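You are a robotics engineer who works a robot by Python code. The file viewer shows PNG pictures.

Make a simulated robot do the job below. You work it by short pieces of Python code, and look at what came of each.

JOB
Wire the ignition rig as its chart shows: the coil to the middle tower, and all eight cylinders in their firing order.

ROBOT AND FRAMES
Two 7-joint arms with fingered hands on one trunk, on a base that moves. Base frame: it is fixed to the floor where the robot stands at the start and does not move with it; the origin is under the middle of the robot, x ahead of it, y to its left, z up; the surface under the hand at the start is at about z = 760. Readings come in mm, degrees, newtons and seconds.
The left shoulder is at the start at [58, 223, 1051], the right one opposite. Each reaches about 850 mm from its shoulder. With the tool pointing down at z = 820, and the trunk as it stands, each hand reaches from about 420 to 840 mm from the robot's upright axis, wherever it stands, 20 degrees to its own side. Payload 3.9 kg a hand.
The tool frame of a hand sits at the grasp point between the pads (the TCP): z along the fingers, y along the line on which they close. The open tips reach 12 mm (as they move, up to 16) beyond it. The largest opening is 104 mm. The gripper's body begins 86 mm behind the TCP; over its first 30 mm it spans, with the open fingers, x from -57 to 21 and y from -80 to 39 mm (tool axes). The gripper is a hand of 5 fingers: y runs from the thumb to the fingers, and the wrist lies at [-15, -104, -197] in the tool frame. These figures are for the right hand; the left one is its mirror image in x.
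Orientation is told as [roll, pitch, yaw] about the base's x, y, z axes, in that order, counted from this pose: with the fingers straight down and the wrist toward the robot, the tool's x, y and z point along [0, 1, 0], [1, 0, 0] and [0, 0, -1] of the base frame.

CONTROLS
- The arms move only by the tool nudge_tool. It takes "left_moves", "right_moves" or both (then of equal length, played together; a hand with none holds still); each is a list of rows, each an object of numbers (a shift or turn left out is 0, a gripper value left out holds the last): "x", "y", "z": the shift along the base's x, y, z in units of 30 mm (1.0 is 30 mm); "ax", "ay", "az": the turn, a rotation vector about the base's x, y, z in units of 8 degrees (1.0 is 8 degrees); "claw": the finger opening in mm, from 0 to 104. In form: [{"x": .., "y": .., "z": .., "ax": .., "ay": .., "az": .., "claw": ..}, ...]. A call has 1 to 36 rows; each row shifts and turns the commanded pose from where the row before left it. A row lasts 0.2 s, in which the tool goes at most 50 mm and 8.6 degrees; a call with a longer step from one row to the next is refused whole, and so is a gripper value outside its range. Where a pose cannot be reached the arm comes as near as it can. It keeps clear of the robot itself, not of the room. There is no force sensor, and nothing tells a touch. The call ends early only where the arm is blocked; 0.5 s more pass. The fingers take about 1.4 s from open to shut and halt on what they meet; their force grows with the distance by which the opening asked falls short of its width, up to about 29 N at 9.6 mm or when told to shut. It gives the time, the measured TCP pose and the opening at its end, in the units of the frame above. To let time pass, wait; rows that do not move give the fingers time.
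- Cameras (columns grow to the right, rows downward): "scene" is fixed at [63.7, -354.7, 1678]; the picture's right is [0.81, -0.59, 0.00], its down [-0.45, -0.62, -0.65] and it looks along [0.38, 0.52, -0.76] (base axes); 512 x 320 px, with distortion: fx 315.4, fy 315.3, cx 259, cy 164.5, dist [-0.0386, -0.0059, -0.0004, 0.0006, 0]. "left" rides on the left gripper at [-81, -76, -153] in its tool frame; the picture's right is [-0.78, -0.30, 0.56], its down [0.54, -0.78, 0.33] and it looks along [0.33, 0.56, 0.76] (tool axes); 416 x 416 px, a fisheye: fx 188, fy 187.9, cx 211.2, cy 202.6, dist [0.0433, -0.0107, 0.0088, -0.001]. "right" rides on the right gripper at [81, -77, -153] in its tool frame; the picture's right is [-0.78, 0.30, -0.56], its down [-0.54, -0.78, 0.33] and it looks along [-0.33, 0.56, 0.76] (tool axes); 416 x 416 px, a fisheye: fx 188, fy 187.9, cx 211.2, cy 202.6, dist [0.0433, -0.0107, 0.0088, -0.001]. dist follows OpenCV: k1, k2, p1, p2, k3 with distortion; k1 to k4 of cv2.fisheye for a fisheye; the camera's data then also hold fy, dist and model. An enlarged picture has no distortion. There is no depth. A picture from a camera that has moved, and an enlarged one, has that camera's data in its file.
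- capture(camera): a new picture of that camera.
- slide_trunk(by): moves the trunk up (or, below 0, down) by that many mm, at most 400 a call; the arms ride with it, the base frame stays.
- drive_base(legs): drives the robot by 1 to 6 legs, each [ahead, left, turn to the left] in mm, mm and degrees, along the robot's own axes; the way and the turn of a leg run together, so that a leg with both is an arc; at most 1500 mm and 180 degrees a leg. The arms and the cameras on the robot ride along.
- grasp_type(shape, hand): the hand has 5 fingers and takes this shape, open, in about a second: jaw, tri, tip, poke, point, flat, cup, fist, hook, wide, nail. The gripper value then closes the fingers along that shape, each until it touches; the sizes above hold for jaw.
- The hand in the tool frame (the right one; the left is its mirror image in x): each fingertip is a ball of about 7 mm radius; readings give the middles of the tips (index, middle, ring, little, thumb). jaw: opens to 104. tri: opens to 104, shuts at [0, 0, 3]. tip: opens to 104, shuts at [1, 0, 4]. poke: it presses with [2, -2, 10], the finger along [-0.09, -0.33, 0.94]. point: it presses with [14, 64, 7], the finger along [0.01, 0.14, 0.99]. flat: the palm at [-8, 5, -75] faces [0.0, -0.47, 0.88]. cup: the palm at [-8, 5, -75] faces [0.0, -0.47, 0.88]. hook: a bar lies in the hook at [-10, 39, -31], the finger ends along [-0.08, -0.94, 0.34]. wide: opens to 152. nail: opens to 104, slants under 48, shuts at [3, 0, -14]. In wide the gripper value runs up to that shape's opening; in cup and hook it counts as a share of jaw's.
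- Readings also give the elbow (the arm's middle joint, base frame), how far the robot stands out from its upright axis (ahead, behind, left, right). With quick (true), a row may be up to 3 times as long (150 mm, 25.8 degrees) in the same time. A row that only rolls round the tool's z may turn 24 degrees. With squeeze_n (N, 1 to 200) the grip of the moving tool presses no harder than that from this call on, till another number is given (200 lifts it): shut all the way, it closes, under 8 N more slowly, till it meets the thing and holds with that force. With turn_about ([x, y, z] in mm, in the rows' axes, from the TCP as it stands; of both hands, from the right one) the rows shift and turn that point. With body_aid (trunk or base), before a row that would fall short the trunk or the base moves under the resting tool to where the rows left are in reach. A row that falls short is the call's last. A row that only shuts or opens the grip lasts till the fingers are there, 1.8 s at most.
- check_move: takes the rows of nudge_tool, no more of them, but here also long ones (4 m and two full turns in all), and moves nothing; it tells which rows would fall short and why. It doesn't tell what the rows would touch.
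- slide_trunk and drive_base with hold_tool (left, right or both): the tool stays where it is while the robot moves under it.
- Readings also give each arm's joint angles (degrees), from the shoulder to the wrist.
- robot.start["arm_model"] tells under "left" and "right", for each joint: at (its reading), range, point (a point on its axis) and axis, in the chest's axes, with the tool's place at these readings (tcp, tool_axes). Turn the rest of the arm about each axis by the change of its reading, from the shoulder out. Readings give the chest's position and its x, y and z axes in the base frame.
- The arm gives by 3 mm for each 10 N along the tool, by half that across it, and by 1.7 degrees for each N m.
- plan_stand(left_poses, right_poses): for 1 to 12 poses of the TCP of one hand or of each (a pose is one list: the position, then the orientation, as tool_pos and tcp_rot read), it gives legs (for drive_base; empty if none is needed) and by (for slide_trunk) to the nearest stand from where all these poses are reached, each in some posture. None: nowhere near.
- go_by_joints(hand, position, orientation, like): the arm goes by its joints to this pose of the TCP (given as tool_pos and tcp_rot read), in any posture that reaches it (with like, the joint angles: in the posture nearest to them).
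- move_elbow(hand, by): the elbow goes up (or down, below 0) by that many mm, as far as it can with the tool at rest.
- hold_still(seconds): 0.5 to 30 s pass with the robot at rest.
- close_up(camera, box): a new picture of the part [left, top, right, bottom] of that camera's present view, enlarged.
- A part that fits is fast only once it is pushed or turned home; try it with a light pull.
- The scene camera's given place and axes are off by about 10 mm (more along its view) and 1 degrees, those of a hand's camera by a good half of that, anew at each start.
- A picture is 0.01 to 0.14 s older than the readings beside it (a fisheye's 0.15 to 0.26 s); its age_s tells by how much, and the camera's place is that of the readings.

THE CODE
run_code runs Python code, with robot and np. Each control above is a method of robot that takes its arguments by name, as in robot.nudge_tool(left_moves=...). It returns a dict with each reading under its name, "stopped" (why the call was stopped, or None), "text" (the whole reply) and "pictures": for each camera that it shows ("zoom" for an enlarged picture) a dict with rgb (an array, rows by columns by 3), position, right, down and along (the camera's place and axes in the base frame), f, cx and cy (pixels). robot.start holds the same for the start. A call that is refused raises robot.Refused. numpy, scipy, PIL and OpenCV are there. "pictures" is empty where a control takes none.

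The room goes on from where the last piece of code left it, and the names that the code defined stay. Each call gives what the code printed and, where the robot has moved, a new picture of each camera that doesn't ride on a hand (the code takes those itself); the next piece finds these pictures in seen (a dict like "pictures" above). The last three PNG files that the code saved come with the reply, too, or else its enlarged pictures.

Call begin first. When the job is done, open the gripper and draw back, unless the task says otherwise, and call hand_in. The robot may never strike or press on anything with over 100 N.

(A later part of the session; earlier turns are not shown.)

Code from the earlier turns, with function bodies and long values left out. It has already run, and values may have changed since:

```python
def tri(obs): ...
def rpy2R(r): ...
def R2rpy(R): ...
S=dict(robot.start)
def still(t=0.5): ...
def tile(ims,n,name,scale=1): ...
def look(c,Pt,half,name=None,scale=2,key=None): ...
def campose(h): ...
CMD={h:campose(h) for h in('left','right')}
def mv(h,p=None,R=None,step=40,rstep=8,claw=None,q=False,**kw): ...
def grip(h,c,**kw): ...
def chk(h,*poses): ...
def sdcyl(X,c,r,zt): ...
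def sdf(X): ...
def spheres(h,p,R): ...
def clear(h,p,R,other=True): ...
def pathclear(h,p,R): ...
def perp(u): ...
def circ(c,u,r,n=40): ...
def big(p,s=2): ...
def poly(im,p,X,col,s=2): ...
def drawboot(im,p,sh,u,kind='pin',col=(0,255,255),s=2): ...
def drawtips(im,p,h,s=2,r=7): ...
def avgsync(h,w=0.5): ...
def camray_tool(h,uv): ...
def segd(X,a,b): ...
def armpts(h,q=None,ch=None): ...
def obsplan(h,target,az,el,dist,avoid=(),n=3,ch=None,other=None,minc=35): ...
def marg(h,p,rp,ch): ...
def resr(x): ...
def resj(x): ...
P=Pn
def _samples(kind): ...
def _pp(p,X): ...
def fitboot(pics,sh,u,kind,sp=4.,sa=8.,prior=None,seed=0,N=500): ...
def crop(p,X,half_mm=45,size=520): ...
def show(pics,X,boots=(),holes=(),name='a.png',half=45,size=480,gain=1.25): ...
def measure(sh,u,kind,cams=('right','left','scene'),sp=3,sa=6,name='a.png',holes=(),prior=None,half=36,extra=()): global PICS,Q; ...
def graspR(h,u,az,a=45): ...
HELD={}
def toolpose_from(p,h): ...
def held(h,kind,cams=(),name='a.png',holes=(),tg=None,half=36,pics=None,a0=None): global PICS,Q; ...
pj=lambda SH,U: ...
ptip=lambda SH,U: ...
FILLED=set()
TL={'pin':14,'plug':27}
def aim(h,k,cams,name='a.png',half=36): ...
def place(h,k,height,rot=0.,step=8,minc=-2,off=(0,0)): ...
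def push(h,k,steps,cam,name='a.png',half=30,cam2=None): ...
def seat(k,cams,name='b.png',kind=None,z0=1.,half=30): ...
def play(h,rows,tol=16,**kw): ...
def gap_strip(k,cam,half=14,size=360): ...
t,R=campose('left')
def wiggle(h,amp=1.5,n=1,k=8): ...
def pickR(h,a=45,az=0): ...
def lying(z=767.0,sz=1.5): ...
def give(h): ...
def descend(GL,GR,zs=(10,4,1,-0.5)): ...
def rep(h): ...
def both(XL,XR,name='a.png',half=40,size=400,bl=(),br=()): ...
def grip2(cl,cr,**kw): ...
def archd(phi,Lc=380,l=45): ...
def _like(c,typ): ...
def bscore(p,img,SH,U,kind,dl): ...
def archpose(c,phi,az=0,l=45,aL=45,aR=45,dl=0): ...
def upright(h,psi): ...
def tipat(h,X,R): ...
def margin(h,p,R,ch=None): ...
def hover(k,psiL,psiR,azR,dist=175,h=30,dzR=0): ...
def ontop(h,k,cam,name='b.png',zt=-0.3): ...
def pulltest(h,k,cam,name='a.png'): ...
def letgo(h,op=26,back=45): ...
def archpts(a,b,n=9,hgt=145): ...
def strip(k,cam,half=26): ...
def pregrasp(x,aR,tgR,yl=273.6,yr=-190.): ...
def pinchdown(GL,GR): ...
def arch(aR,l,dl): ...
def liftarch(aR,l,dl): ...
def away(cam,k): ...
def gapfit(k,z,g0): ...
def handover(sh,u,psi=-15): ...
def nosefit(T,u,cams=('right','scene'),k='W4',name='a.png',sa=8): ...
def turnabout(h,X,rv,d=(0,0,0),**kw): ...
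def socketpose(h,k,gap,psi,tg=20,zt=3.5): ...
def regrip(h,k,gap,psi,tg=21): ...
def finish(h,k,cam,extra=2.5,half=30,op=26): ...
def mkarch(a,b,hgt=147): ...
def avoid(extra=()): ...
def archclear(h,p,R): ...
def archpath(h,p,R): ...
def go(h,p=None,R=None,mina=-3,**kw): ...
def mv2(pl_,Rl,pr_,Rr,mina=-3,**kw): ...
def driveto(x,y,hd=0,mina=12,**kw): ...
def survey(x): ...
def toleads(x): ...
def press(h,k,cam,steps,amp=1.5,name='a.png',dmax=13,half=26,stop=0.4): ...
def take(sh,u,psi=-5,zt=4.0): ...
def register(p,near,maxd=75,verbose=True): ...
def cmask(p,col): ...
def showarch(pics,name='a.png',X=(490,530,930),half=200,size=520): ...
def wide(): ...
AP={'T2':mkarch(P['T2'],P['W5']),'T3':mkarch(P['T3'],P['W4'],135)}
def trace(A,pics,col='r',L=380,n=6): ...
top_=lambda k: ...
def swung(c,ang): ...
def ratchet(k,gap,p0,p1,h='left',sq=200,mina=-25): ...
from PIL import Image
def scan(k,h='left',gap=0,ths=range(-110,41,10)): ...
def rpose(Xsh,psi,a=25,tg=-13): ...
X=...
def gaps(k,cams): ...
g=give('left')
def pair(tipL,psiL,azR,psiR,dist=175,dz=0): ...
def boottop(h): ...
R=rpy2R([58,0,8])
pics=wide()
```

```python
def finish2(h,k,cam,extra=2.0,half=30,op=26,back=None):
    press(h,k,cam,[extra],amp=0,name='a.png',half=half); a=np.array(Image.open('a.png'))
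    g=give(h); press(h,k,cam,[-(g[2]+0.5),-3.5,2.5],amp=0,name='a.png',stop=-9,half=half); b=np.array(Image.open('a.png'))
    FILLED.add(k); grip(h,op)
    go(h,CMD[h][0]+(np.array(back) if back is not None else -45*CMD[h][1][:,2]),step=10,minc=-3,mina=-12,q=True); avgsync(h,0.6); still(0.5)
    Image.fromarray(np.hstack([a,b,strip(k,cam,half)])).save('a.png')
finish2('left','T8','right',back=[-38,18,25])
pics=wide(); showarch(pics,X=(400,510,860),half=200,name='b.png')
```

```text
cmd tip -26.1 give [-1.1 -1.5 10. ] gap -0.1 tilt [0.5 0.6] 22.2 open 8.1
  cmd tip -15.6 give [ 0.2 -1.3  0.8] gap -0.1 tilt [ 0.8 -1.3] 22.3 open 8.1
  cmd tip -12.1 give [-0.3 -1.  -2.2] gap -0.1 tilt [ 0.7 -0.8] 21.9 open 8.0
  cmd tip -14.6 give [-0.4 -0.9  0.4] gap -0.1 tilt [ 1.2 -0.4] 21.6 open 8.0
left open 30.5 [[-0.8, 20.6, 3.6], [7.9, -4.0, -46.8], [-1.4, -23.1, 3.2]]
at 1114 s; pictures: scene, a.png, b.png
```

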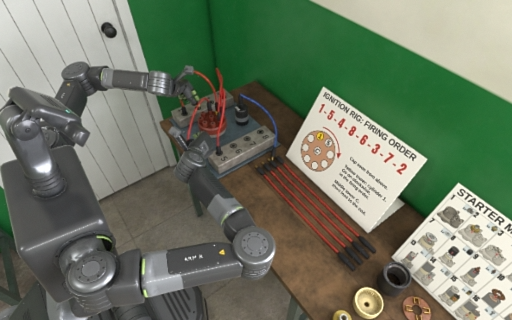

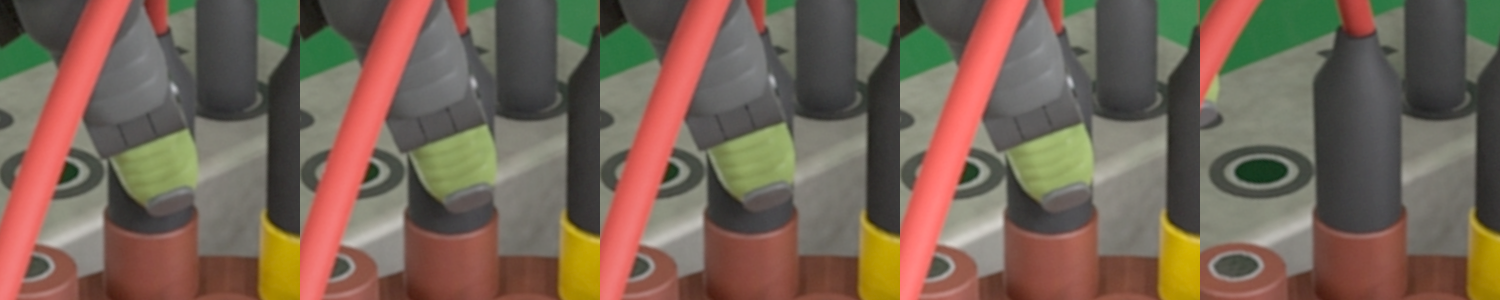

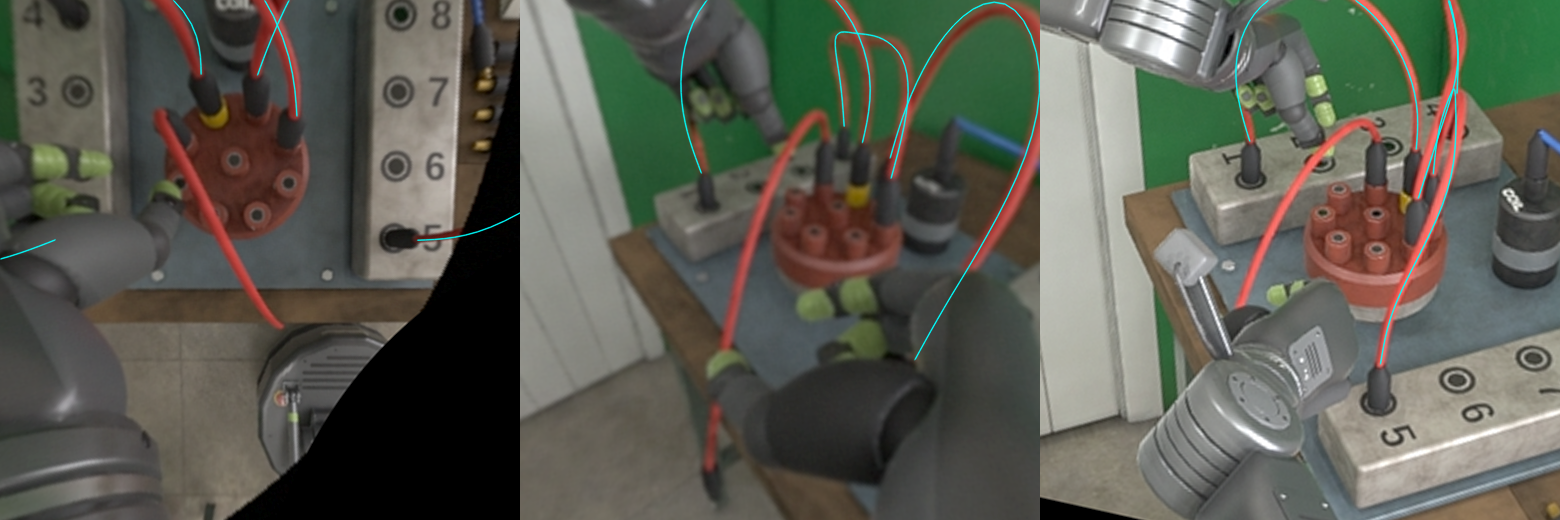

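```python
rep('left')
go('left',[380,570,950],rpy2R([-40,0,66]),step=15,q=True,mina=0)
go('left',[290,600,930],rpy2R([-45,0,55]),step=20,q=True,mina=0)
go('right',[290,340,900],rpy2R([50,0,10]),step=20,q=True)
go('left',[245,570,830],rpy2R([-45,0,50]),step=20); still(1.0)
X=[300,480,690]
Q=show([look('left',X,45),look('right',X,45),look('scene',X,30)],X,half=100,size=500)
```

```text
Traceback (most recent call last):
  File "code156", line 2, in <module>
    go('left',[380,570,950],rpy2R([-40,0,66]),step=15,q=True,mina=0)
    ~~^^^^^^^^^^^^^^^^^^^^^^^^^^^^^^^^^^^^^^^^^^^^^^^^^^^^^^^^^^^^^^
  File "code104", line 20, in go
    if c[0]<mina: raise Exception('arch clearance %s %s'%(h,c))
                  ^^^^^^^^^^^^^^^^^^^^^^^^^^^^^^^^^^^^^^^^^^^^^
Exception: arch clearance left (-1, 'palm', 'T1')
at 1114 s; pictures: none, as the robot has not moved
```

```python
print(CMD['left'][0],R2rpy(CMD['left'][1]),archclear('left',*CMD['left'])[:2])
go('left',[410,572,940],step=12,q=True,mina=-6)
go('left',[370,570,945],rpy2R([-40,0,66]),step=15,q=True,mina=0)
go('left',[290,600,930],rpy2R([-45,0,55]),step=20,q=True,mina=0)
go('right',[290,340,900],rpy2R([50,0,10]),step=20,q=True)
go('left',[245,570,830],rpy2R([-45,0,50]),step=20); still(1.0)
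X=[300,480,690]
Q=show([look('left',X,45),look('right',X,45),look('scene',X,30)],X,half=100,size=500)
```

```text
[449.2 584.3 919.1] [-27.7   0.3  66. ] [(-2, 'palm', 'T1'), (31, 'thumb', 'bootT8')]
Traceback (most recent call last):
  File "code157", line 4, in <module>
    go('left',[290,600,930],rpy2R([-45,0,55]),step=20,q=True,mina=0)
    ~~^^^^^^^^^^^^^^^^^^^^^^^^^^^^^^^^^^^^^^^^^^^^^^^^^^^^^^^^^^^^^^
  File "code104", line 21, in go
    return _go(h,p,R,**kw)
  File "code23", line 35, in go
    if 'every row' not in t: raise Exception(t)
                             ^^^^^^^^^^^^^^^^^^
Exception: left hand would fall short: row 2 (row 2: joint 4 at its end (1 is at the shoulder); short by 45.0 mm and 6.0 degrees; the last pose is in reach with the trunk moved by 100.0 mm; with body_aid the robot looks for a place from which the rows are in reach)
at 1117 s; pictures: scene
```

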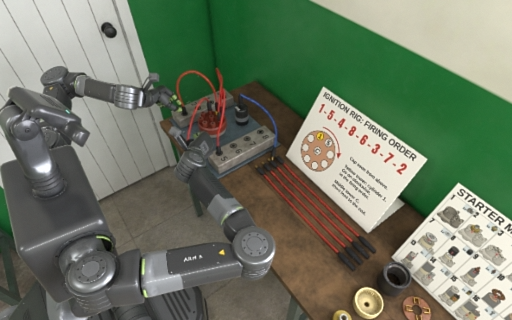

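```python
print({k:v for k,v in S.items() if 'stand' in k or 'robot' in k or 'trunk' in k})
driveto(-215,255)
go('right',[270,330,880],rpy2R([50,0,10]),step=20,q=True)
go('left',[255,585,830],rpy2R([-45,0,45]),step=20); still(1.0)
X=[300,480,690]
Q=show([look('left',X,45),look('right',X,45),look('scene',X,30)],X,half=100,size=500)
```

```text
{'trunk travel left (down, up)': [-176.0, 215.0], 'robot x, y, heading': [-124.9, 258.9, -0.1], 'stands out': [511.0, 424.0, 601.0, 399.0]}
base [-212.6, 254.1, -0.4] [277.8 568.6 944.2] [230.7 403.6 928. ]
at 1123 s; pictures: scene, a.png
```

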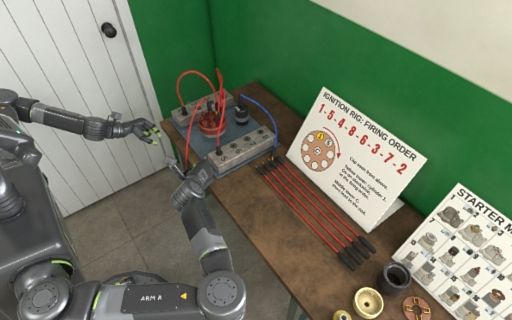

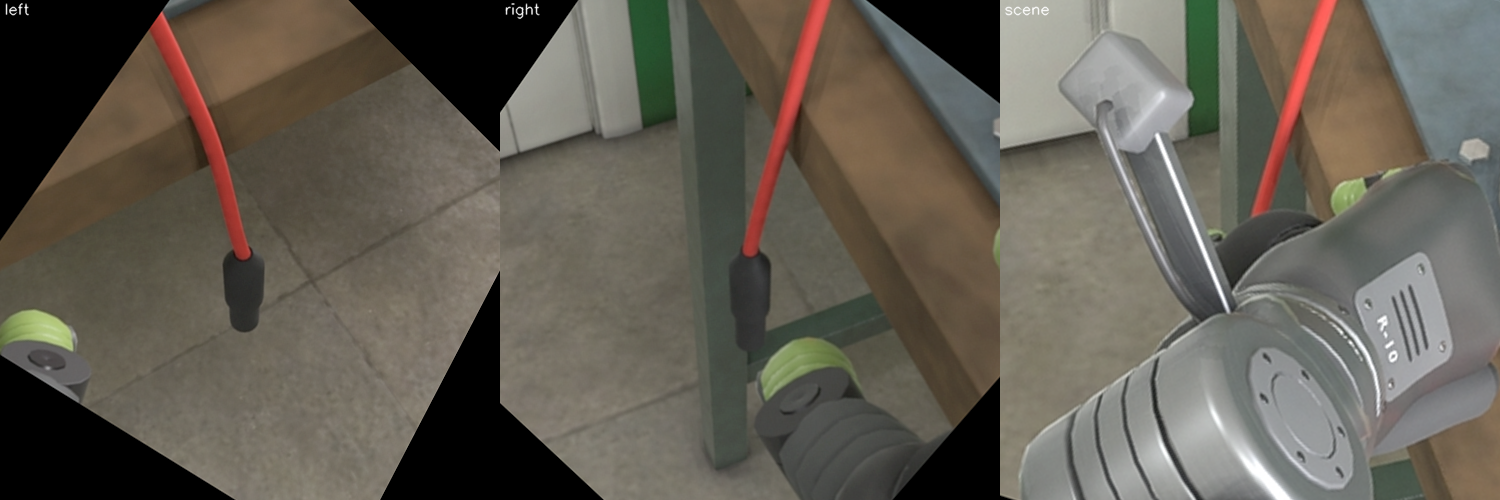

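```python
T0,e0=tri([(Q[0],(243,255)),(Q[1],(250,253))]); T1_,e1=tri([(Q[0],(244,324)),(Q[1],(250,345))]); print(T0,e0,T1_,e1,np.linalg.norm(T1_-T0))
u=(T1_-T0)/np.linalg.norm(T1_-T0); sh,u=measure(T0+41.5*u,u,'plug',cams=('left','right'),half=50)
for psi in(20,35,45,55):
    Rg=graspR('left',u,psi); pg=sh-21*u-Rg@[0,0,4.0]; print(psi,pg.round(),R2rpy(Rg),clear('left',pg,Rg)[:2],chk('left',(pg-35*Rg[:,2],Rg),(pg,Rg))[:200])
```

```text
[301.3 482.1 684.5] [0.2811007961976867, 0.2811007961976742] [301.3 482.1 612.2] [0.2060111407271207, 0.20601114072713933] 72.34975327052437
boot [301.1 482.2 644.4] [-0.01, 0.002, -1.0] [40.5, 26.2]
20 [300. 485. 668.] [-44.7   0.5  20. ] [(3, 'palm', 'table'), (82, 'indexK', 'cap')] every row is in reach
35 [300. 484. 668.] [-44.6   0.4  35. ] [(12, 'indexK', 'table'), (94, 'indexK', 'cap')] every row is in reach
45 [299. 484. 668.] [-44.5   0.3  45. ] [(17, 'indexK', 'table'), (99, 'index', 'cap')] every row is in reach
55 [299. 484. 668.] [-44.5   0.2  55. ] [(24, 'indexK', 'table'), (98, 'camera', 'other thumb')] every row is in reach
at 1123 s; pictures: scene, a.png
```

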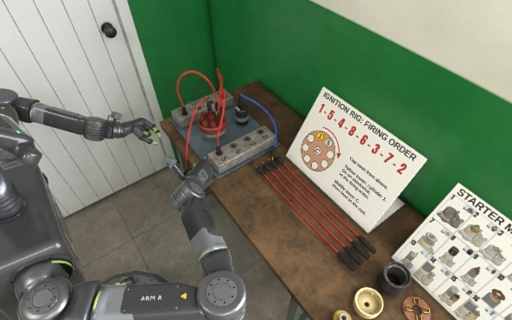

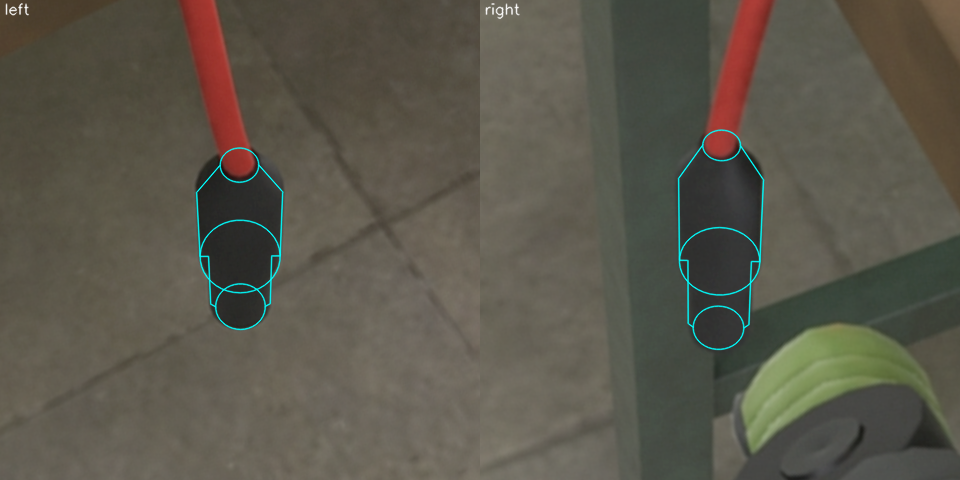

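```python
Rg=graspR('left',u,55); pg=sh-21*u-Rg@[0,0,4.0]
go('right',[255,370,740],rpy2R([60,0,0]),step=25,q=True)
go('left',pg-Rg[:,2]*55,Rg,step=20,claw=40); still(0.5); avgsync('left',0.6)
sh,u=measure(sh,u,'plug',cams=('left','right'),half=50,sp=2,sa=3)
```

```text
boot [301.7 481.5 642.6] [-0.021, -0.012, -1.0] [31.4, 38.5]
at 1127 s; pictures: scene, a.png
```

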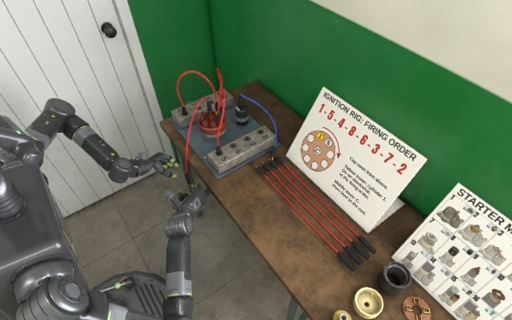

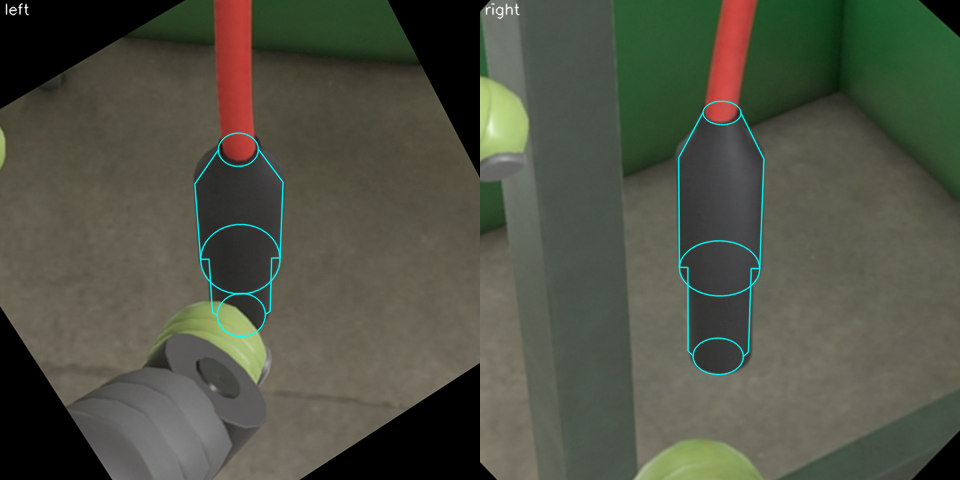

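```python
Rg=graspR('left',[0,0,-1.],55); pg=sh-21*u-Rg@[0,0,3.5]
go('left',pg-Rg[:,2]*20,Rg,step=12,minc=5,claw=30,q=True); go('left',pg,step=8,minc=5); still(0.5); print(give('left'))
sh,u=measure(sh,u,'plug',cams=('left','right'),half=45,sp=1.5,sa=3)
t,R=campose('left'); g=R.T@(sh-21*u-t); print('in tool',g,S['left_fingertips'][0],S['left_fingertips'][4])
```

```text
Traceback (most recent call last):
  File "code161", line 1, in <module>
    Rg=graspR('left',[0,0,-1.],55); pg=sh-21*u-Rg@[0,0,3.5]
  File "code39", line 13, in graspR
    y=np.array([np.cos(np.radians(az)),np.sin(np.radians(az)),0]); y=y-(y@u)*u; y/=np.linalg.norm(y)
                                                                       ~~~~~^~
TypeError: can't multiply sequence by non-int of type 'numpy.float64'
at 1127 s; pictures: none, as the robot has not moved
```

```python
DN=np.array([0,0,-1.]); Rg=graspR('left',DN,55); pg=sh-21*u-Rg@[0,0,3.5]
go('left',pg-Rg[:,2]*20,Rg,step=12,minc=5,claw=30,q=True); go('left',pg,step=8,minc=5); still(0.5); print(give('left'))
sh,u=measure(sh,u,'plug',cams=('left','right'),half=45,sp=1.5,sa=3)
t,R=campose('left'); g=R.T@(sh-21*u-t); print('in tool',g,S['left_fingertips'][0],S['left_fingertips'][4])
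```

```text
[0.4 1.4 0.7]
boot [301.6 481.2 643.1] [-0.017, -0.013, -1.0] [30.2, 32.8]
in tool [-0.4 -1.6  3.9] [-0.1, 21.1, 3.9] [0.0, -22.9, 3.4]
at 1130 s; pictures: scene, a.png
```

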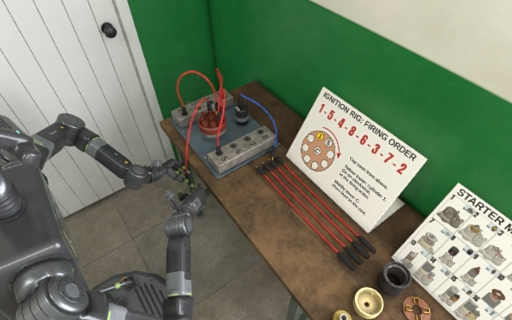

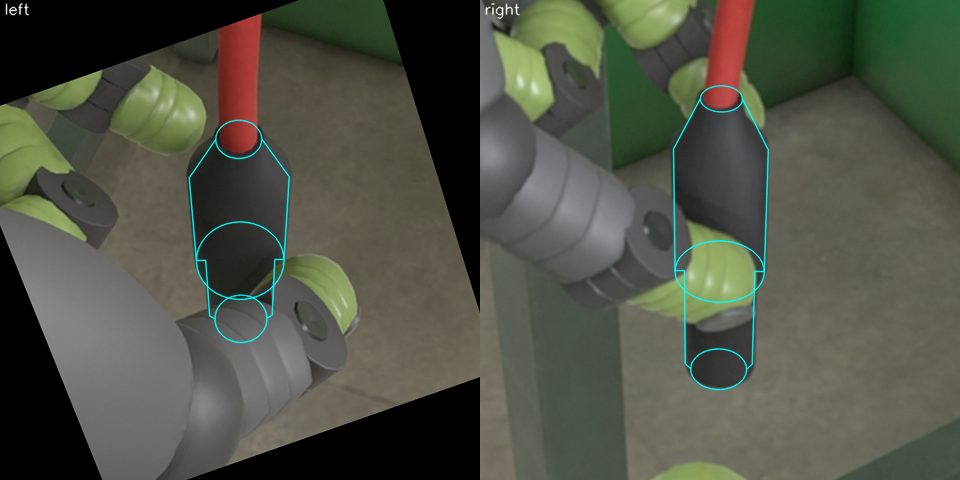

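```python
grip('left',0); still(0.5); HELD['left']=dict(tg=21); held('left','plug',['right'],a0=45,half=48,name='b.png')
go('right',[265,330,900],rpy2R([55,0,5]),step=30,q=True)
go('left',[285,490,740],step=15,q=True,minc=8); go('left',[280,505,830],step=15,q=True); still(0.5)
held('left','plug',['right'],a0=45,half=48,name='b.png'); print(S['left_opening'])
pics=wide(); showarch(pics,X=(400,530,920),half=200)
```

```text
left open 7.3 [[-0.9, 12.2, 4.2], [9.2, -3.4, -52.3], [0.6, -12.7, 3.3]]
left held a=44.5 side=-1.5 grip=22.0 axis pt [-0.9  0.7  2.9] sh [302.5 483.3 643.1] u [-0.021, -0.019, -1.0] [22.9, 36.3]
left held a=45.5 side=-3.6 grip=20.6 axis pt [-1.4  0.6  3.4] sh [282.3 502.1 810.6] u [-0.03, -0.057, -0.998] [22.8, 27.7]
6.8
at 1138 s; pictures: scene, b.png, a.png
```

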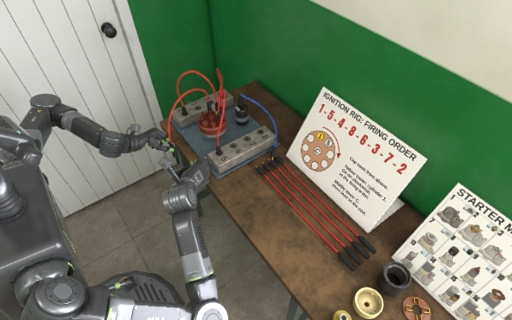

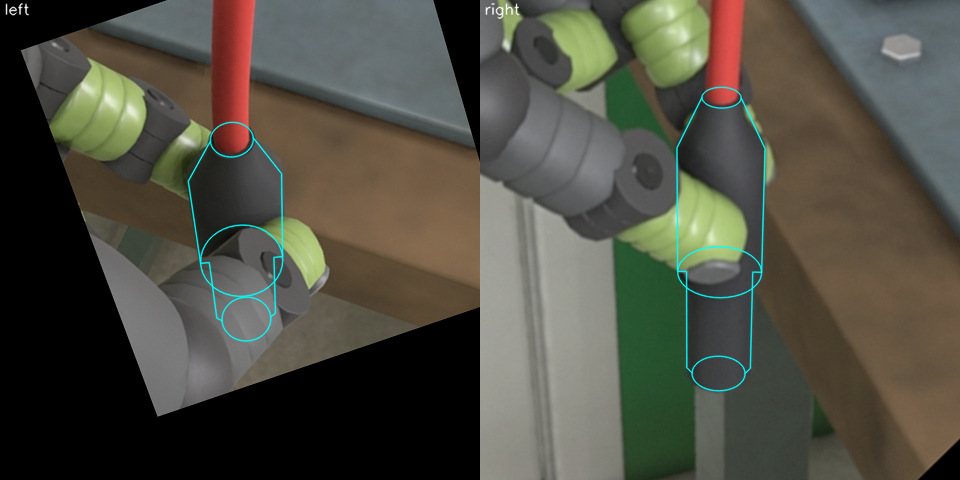

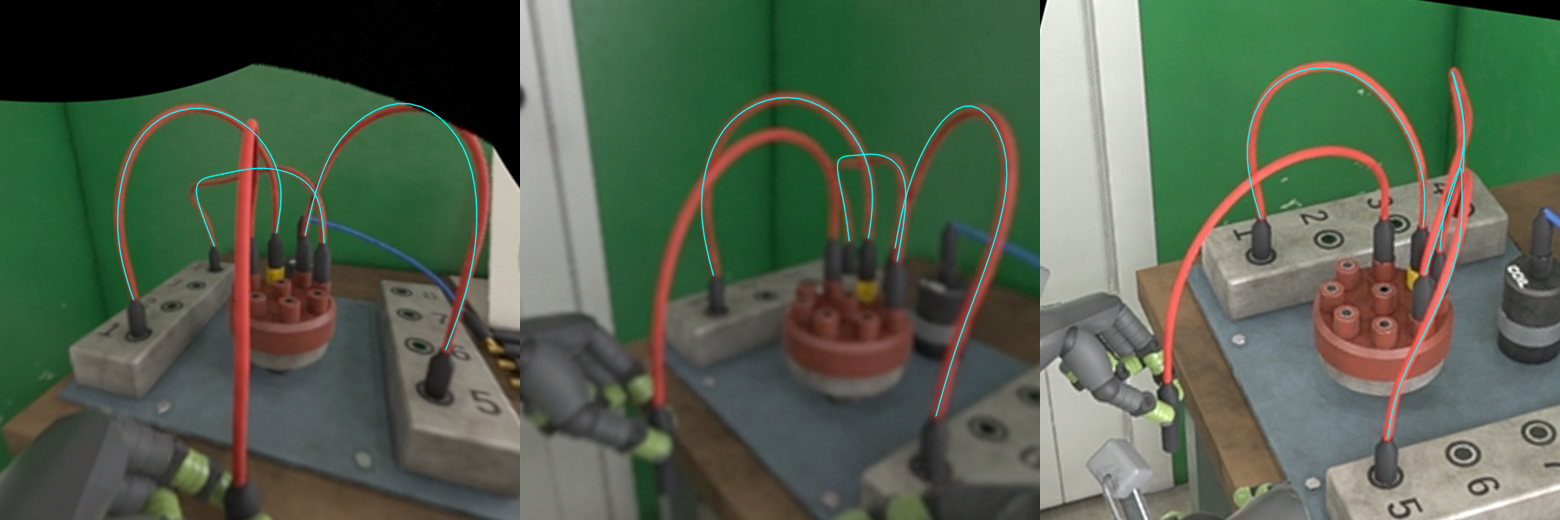

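```python
def carry(h,top,psi,step=15,**kw):
    R=upright(h,psi); p=tipat(h,np.array(top,float)-[0,0,41.5+TL[HELD[h]['kind']]],R); go(h,p,R,step=step,rstep=5,q=True,**kw)
carry('left',[305,570,930],35); carry('left',[335,660,965],5); still(0.5)
held('left','plug',['right'],a0=45,half=48,name='b.png'); print(S['left_opening'])
pics=wide(); showarch(pics,X=(430,600,960),half=200)
```

```text
left held a=44.9 side=-1.7 grip=20.3 axis pt [-1.1 -0.1  3.2] sh [334.8 659.5 923.5] u [0.034, 0.011, -0.999] [22.8, 26.3]
6.8
at 1143 s; pictures: scene, b.png, a.png
```

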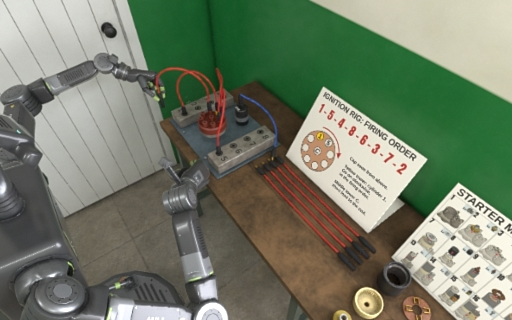

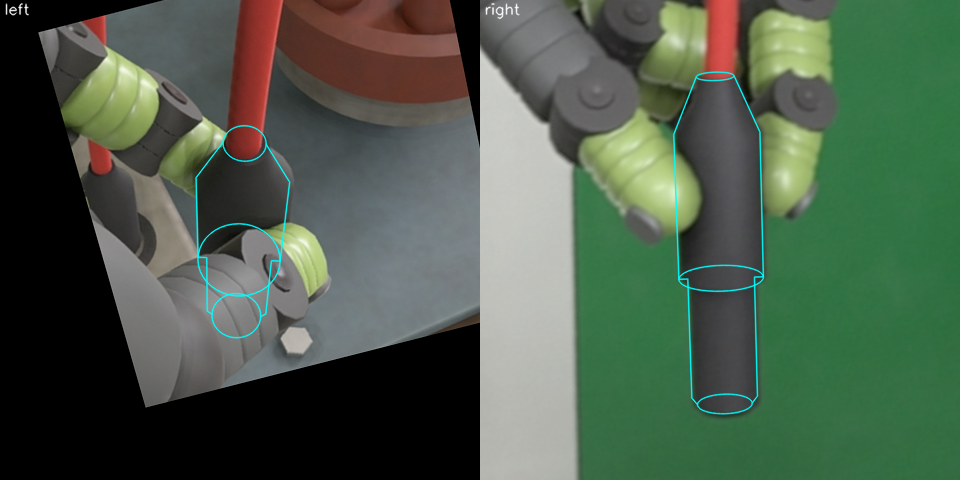

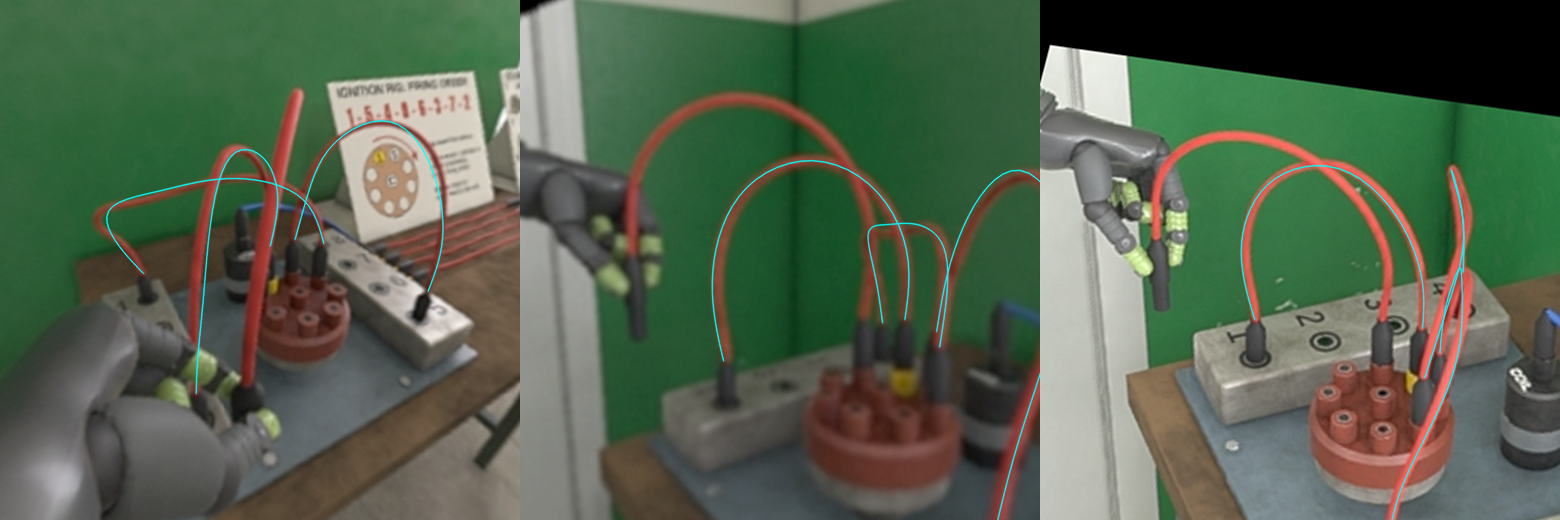

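```python
go('right',[305,325,960],rpy2R([60,0,22]),step=25,q=True)
driveto(-135,320,hold_tool='both'); avgsync('left',1);avgsync('right',1)
carry('left',[385,728,975],-8); 
driveto(-95,425,hold_tool='both'); avgsync('left',1);avgsync('right',1)
carry('left',[445,738,965],-15); still(0.5)
held('left','plug',['right'],a0=45,half=48,name='b.png'); print(S['left_opening'])
pics=wide(); showarch(pics,X=(450,620,960),half=200)
```

```text
base [-135.4, 316.6, 0.3] [335.2 660.6 945.6] [303.7 322.7 959.8]
base [-91.9, 425.8, 0.1] [384.5 731.1 952.1] [304.  321.1 960. ]
left held a=42.9 side=8.2 grip=22.1 axis pt [-0.2  0.5  2. ] sh [451.  741.3 921.9] u [0.179, -0.009, -0.984] [24.8, 13.1]
6.9
at 1155 s; pictures: scene, b.png, a.png
```

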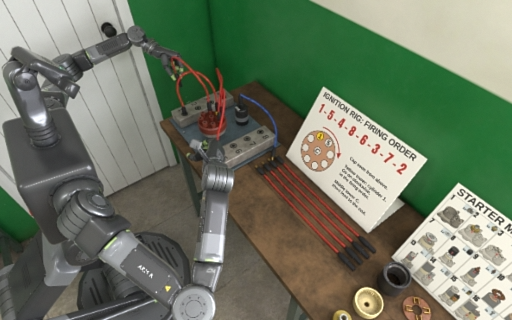

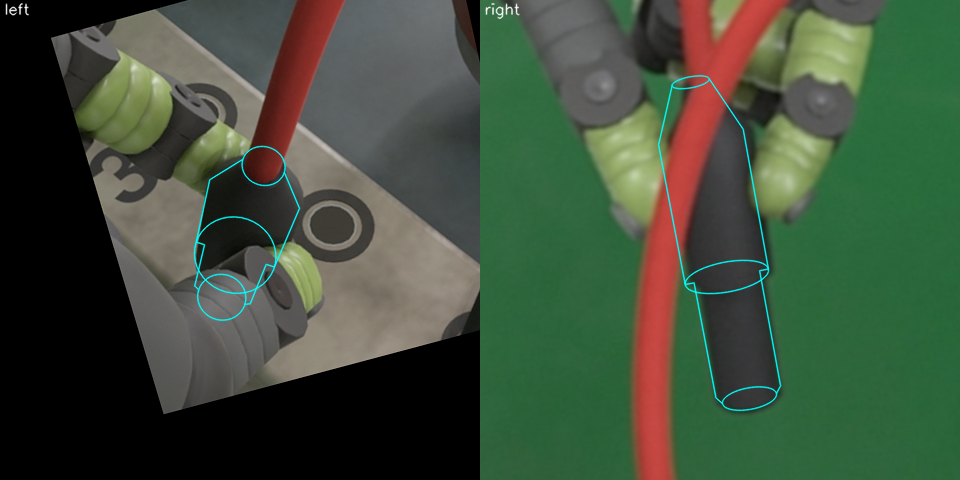

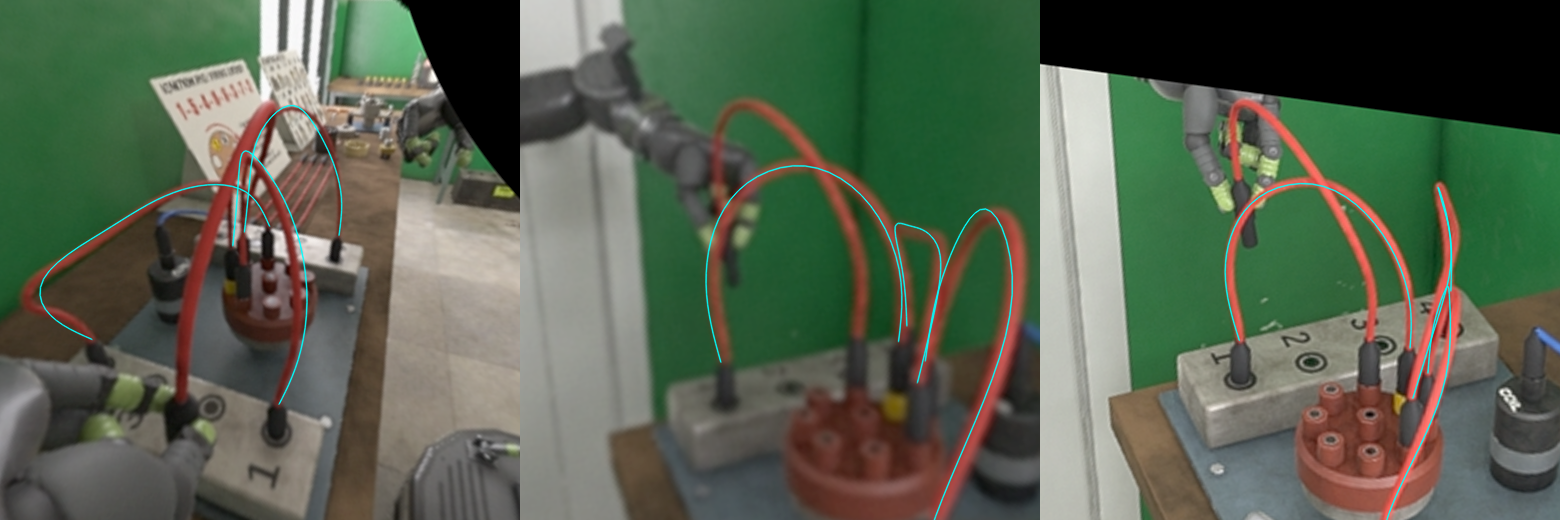

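```python
bt=boottop('left'); A=trace(mkarch(P['T8'],bt-[0,0,42],hgt=140)+np.sin(np.linspace(0,np.pi,31))[:,None]*[-10,0,0],pics); print(np.round(A[::4]).tolist())
AP['T1']=trace(AP['T1'],pics); print(np.round(AP['T1'][::5]).tolist())
d=np.linalg.norm(A[:,None]-AP['T1'][None],axis=2); i,j=np.unravel_index(d.argmin(),d.shape); print(d.min(),A[i],AP['T1'][j])
X=A[i]; show([look(c,X,27 if c=='scene' else 35) for c in('left','right','scene')],X,half=60,name='b.png')
AP['tmp']=A; showarch(pics,X=(450,640,1000),half=150); del AP['tmp']
```

```text
[[487.0, 567.0, 912.0], [485.0, 559.0, 949.0], [482.0, 567.0, 984.0], [475.0, 586.0, 1017.0], [462.0, 603.0, 1046.0], [444.0, 627.0, 1068.0], [432.0, 661.0, 1074.0], [432.0, 696.0, 1062.0], [434.0, 722.0, 1035.0], [438.0, 735.0, 1000.0], [443.0, 739.0, 963.0]]
[[510.0, 544.0, 912.0], [514.0, 554.0, 958.0], [498.0, 560.0, 1003.0], [475.0, 587.0, 1032.0], [445.0, 622.0, 1029.0], [419.0, 646.0, 998.0], [408.0, 659.0, 953.0], [410.0, 666.0, 905.0], [415.0, 668.0, 857.0]]
1.7160554415529112 [ 469.4  594.2 1032.3] [ 469.5  594.7 1033.9]
at 1155 s; pictures: b.png, a.png
```

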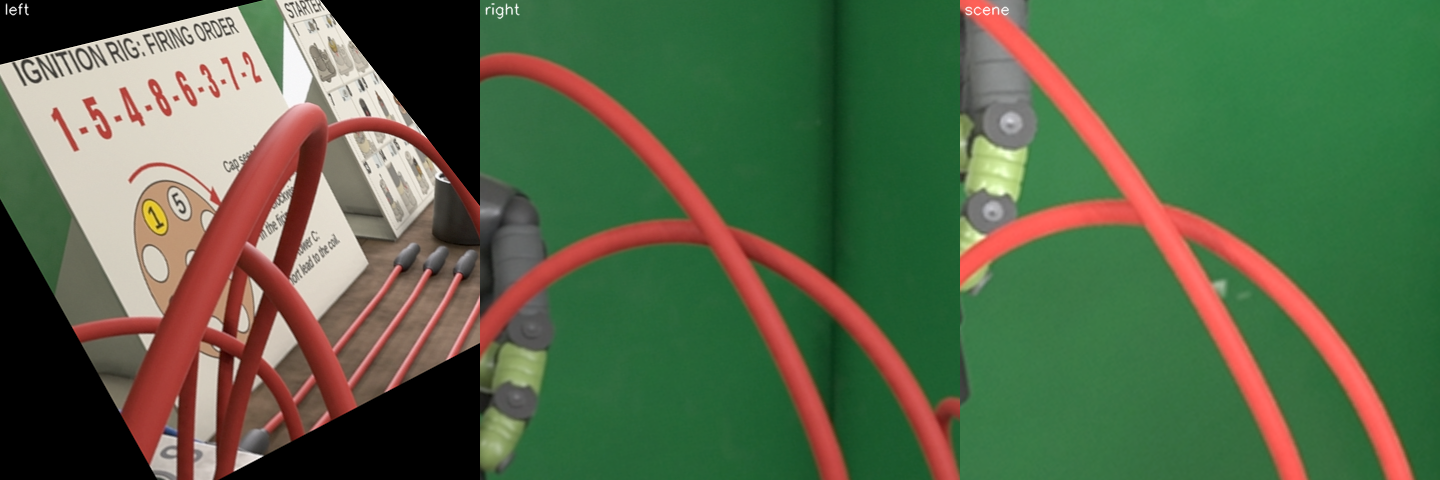

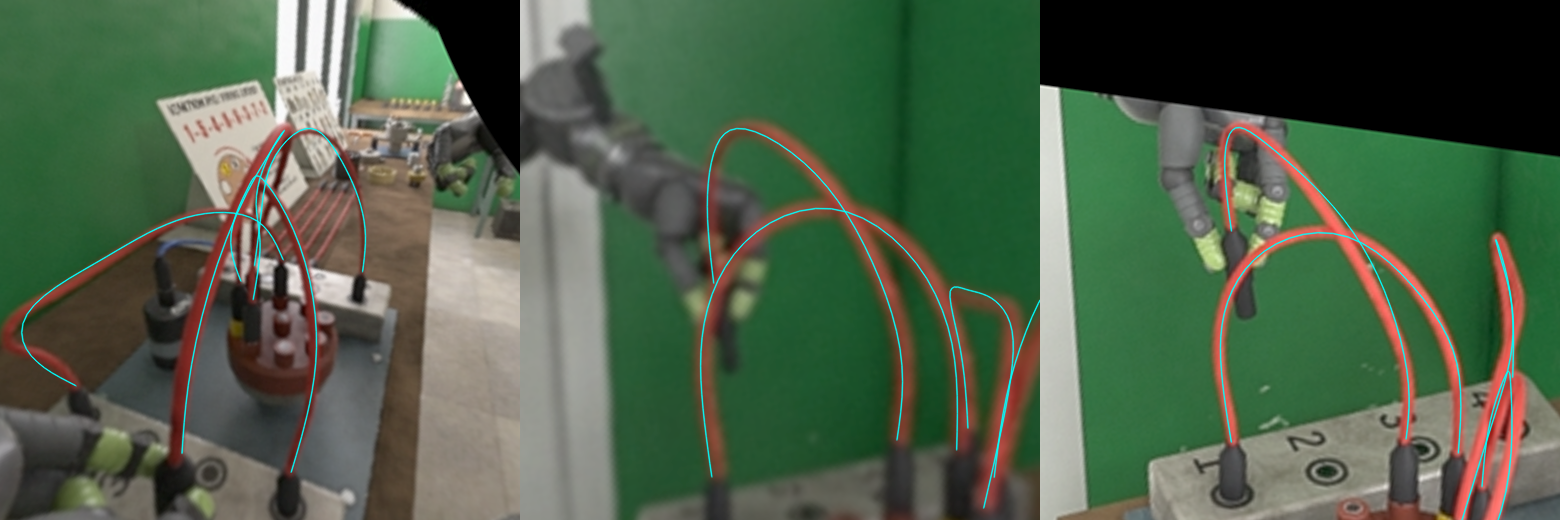

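```python
for ps in(-15,-25,-35,-45): 
    p,R=socketpose('left','W2',35,ps,21); print(ps,margin('left',p,R),archclear('left',p,R)[:2],chk('left',(p,R))[:60])
R=rpy2R([-45,0,-30]); go('left',[468,715,920],R,step=12,rstep=4,q=True); still(0.5)
held('left','plug',['right','scene'],a0=45,half=48); print(S['left_opening'])
```

```text
-15 51 [(39, 'thumb', 'T1'), (41, 'thumb', 'bootW1')] every row is in reach
-25 47 [(40, 'thumb', 'T1'), (42, 'thumb', 'bootW1')] every row is in reach
-35 35 [(42, 'thumb', 'T1'), (43, 'thumb', 'bootW1')] every row is in reach
-45 25 [(38, 'palm', 'T3'), (44, 'thumb', 'T1')] every row is in reach
left held a=45.2 side=-5.7 grip=17.9 axis pt [-1.5  0.6  3.7] sh [465.  714.1 898.4] u [-0.086, 0.048, -0.995] [21.9, 9.8, 19.3]
6.9
at 1157 s; pictures: scene, a.png
```

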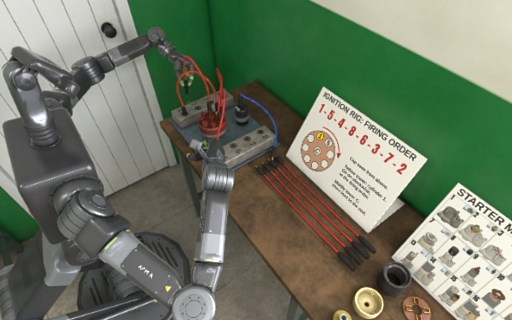

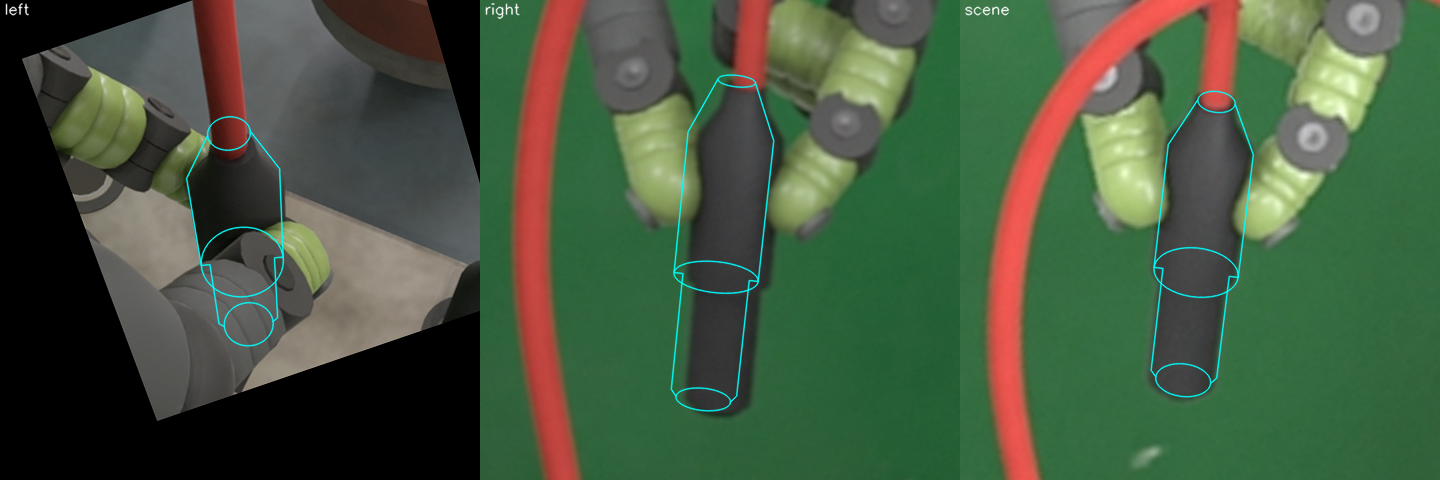

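```python
go('right',[320,450,930],rpy2R([62,0,0]),step=25,q=True); go('right',[345,540,880],rpy2R([68,0,-12]),step=25,q=True)
R=rpy2R([-45,0,-25]); go('left',tipat('left',P['W2']+[0,12,22],R),R,step=10,rstep=4,q=True); still(0.5)
aim('left','W2',['right','scene'],half=48); print(S['left_opening'])
```

```text
Traceback (most recent call last):
  File "code168", line 1, in <module>
    go('right',[320,450,930],rpy2R([62,0,0]),step=25,q=True); go('right',[345,540,880],rpy2R([68,0,-12]),step=25,q=True)
                                                              ~~^^^^^^^^^^^^^^^^^^^^^^^^^^^^^^^^^^^^^^^^^^^^^^^^^^^^^^^^
  File "code104", line 21, in go
    return _go(h,p,R,**kw)
  File "code23", line 35, in go
    if 'every row' not in t: raise Exception(t)
                             ^^^^^^^^^^^^^^^^^^
Exception: right hand would fall short: row 2 (row 2: joint 5 at its end (1 is at the shoulder); short by 43.0 mm and 5.0 degrees; another posture of the arm reaches the last pose; with body_aid the robot looks for a place from which the rows are in reach)
at 1159 s; pictures: scene
```

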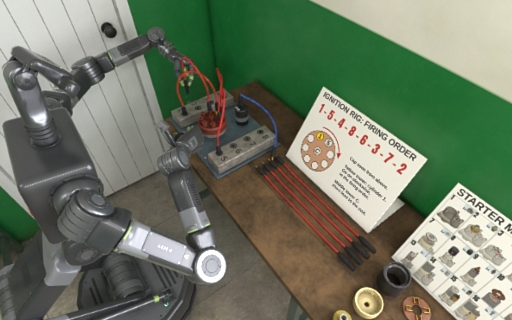

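```python
print(S['right_joint angles'])
for p_,r_ in(([335,530,890],[62,0,8]),([335,520,900],[55,0,0]),([330,500,900],[62,0,10])):
    t=chk('right',(np.array(p_,float),rpy2R(r_))); print(p_,r_,t[:60],archclear('right',np.array(p_,float),rpy2R(r_))[0])
    if 'every row' in t: go('right',p_,rpy2R(r_),step=25,q=True); break
R=rpy2R([-45,0,-25]); go('left',tipat('left',P['W2']+[0,12,22],R),R,step=10,rstep=4,q=True); still(0.5)
aim('left','W2',['right','scene'],half=48); print(S['left_opening'])
```

```text
[49.2, 35.4, -44.2, 138.1, -143.4, 62.9, -80.3]
[335, 530, 890] [62, 0, 8] every row is in reach (58, 'palm', 'T2')
  reg right ['W2', 'W3'] [-1.9  2.1  0.3]
  reg scene ['W2'] [-0.1  0.  -0. ]
left held a=45.4 side=0.9 grip=19.4 axis pt [-0.4  1.2  2.3] sh [483.9 681.9 861.5] u [0.01, -0.016, -1.0] [21.6, 9.1, 21.7]
  tip-hole [ 4.8 13.6 19.3] tilt [ 0.6 -0.9]
7.0
at 1165 s; pictures: scene, a.png
```

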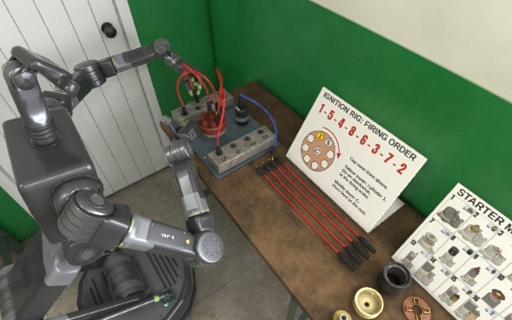

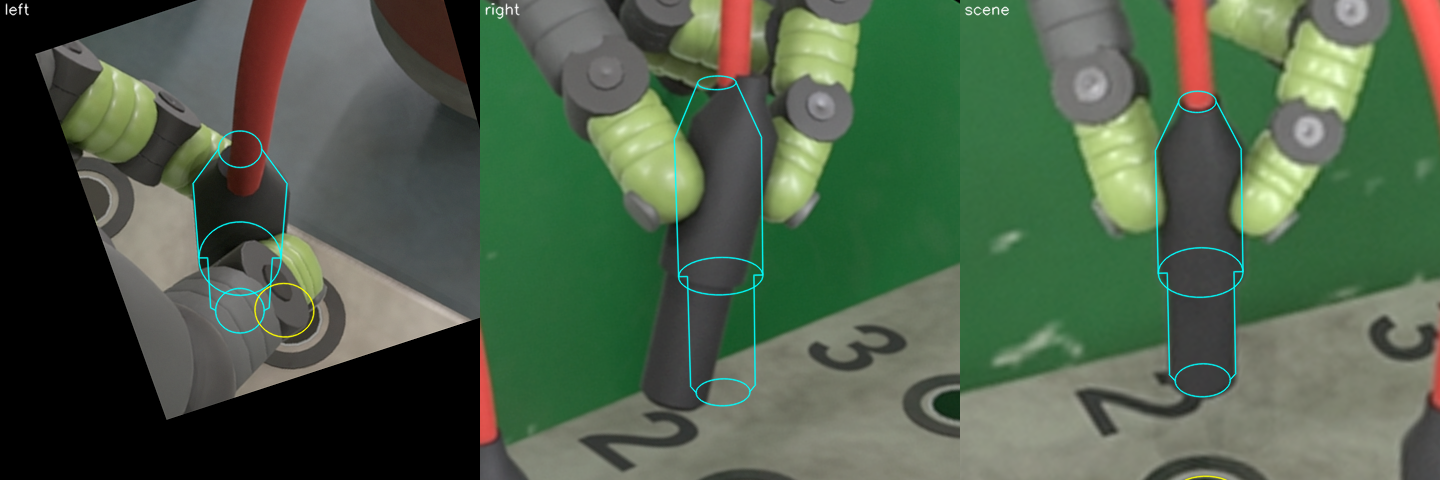

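```python
X=CMD['left'][0]+[0,0,-12]; ims=[]
for i in range(6):
    ims.append(np.clip(255*(crop(look('right',X,35),X,48,260)['rgb']/255.)**0.7,0,255).astype(np.uint8))
    ims.append(np.clip(255*(crop(look('scene',X,27),X,48,260)['rgb']/255.)**0.7,0,255).astype(np.uint8))
    still(0.5); print(S['left_opening'],S['left_fingertips'][0],S['left_fingertips'][4])
tile(ims[::2]+ims[1::2],6,'a.png')
```

```text
7.4 [-0.8, 12.4, 4.3] [-5.6, -13.6, 2.8]
7.6 [-0.8, 12.4, 4.3] [-1.4, -12.6, 2.8]
7.2 [-0.8, 12.4, 4.3] [-0.2, -13.0, 2.6]
7.1 [-0.8, 12.4, 4.3] [2.4, -12.9, 2.1]
7.1 [-0.8, 12.4, 4.3] [3.9, -12.9, 3.2]
7.2 [-0.8, 12.4, 4.3] [3.0, -14.0, 3.2]
at 1171 s; pictures: scene, a.png
```

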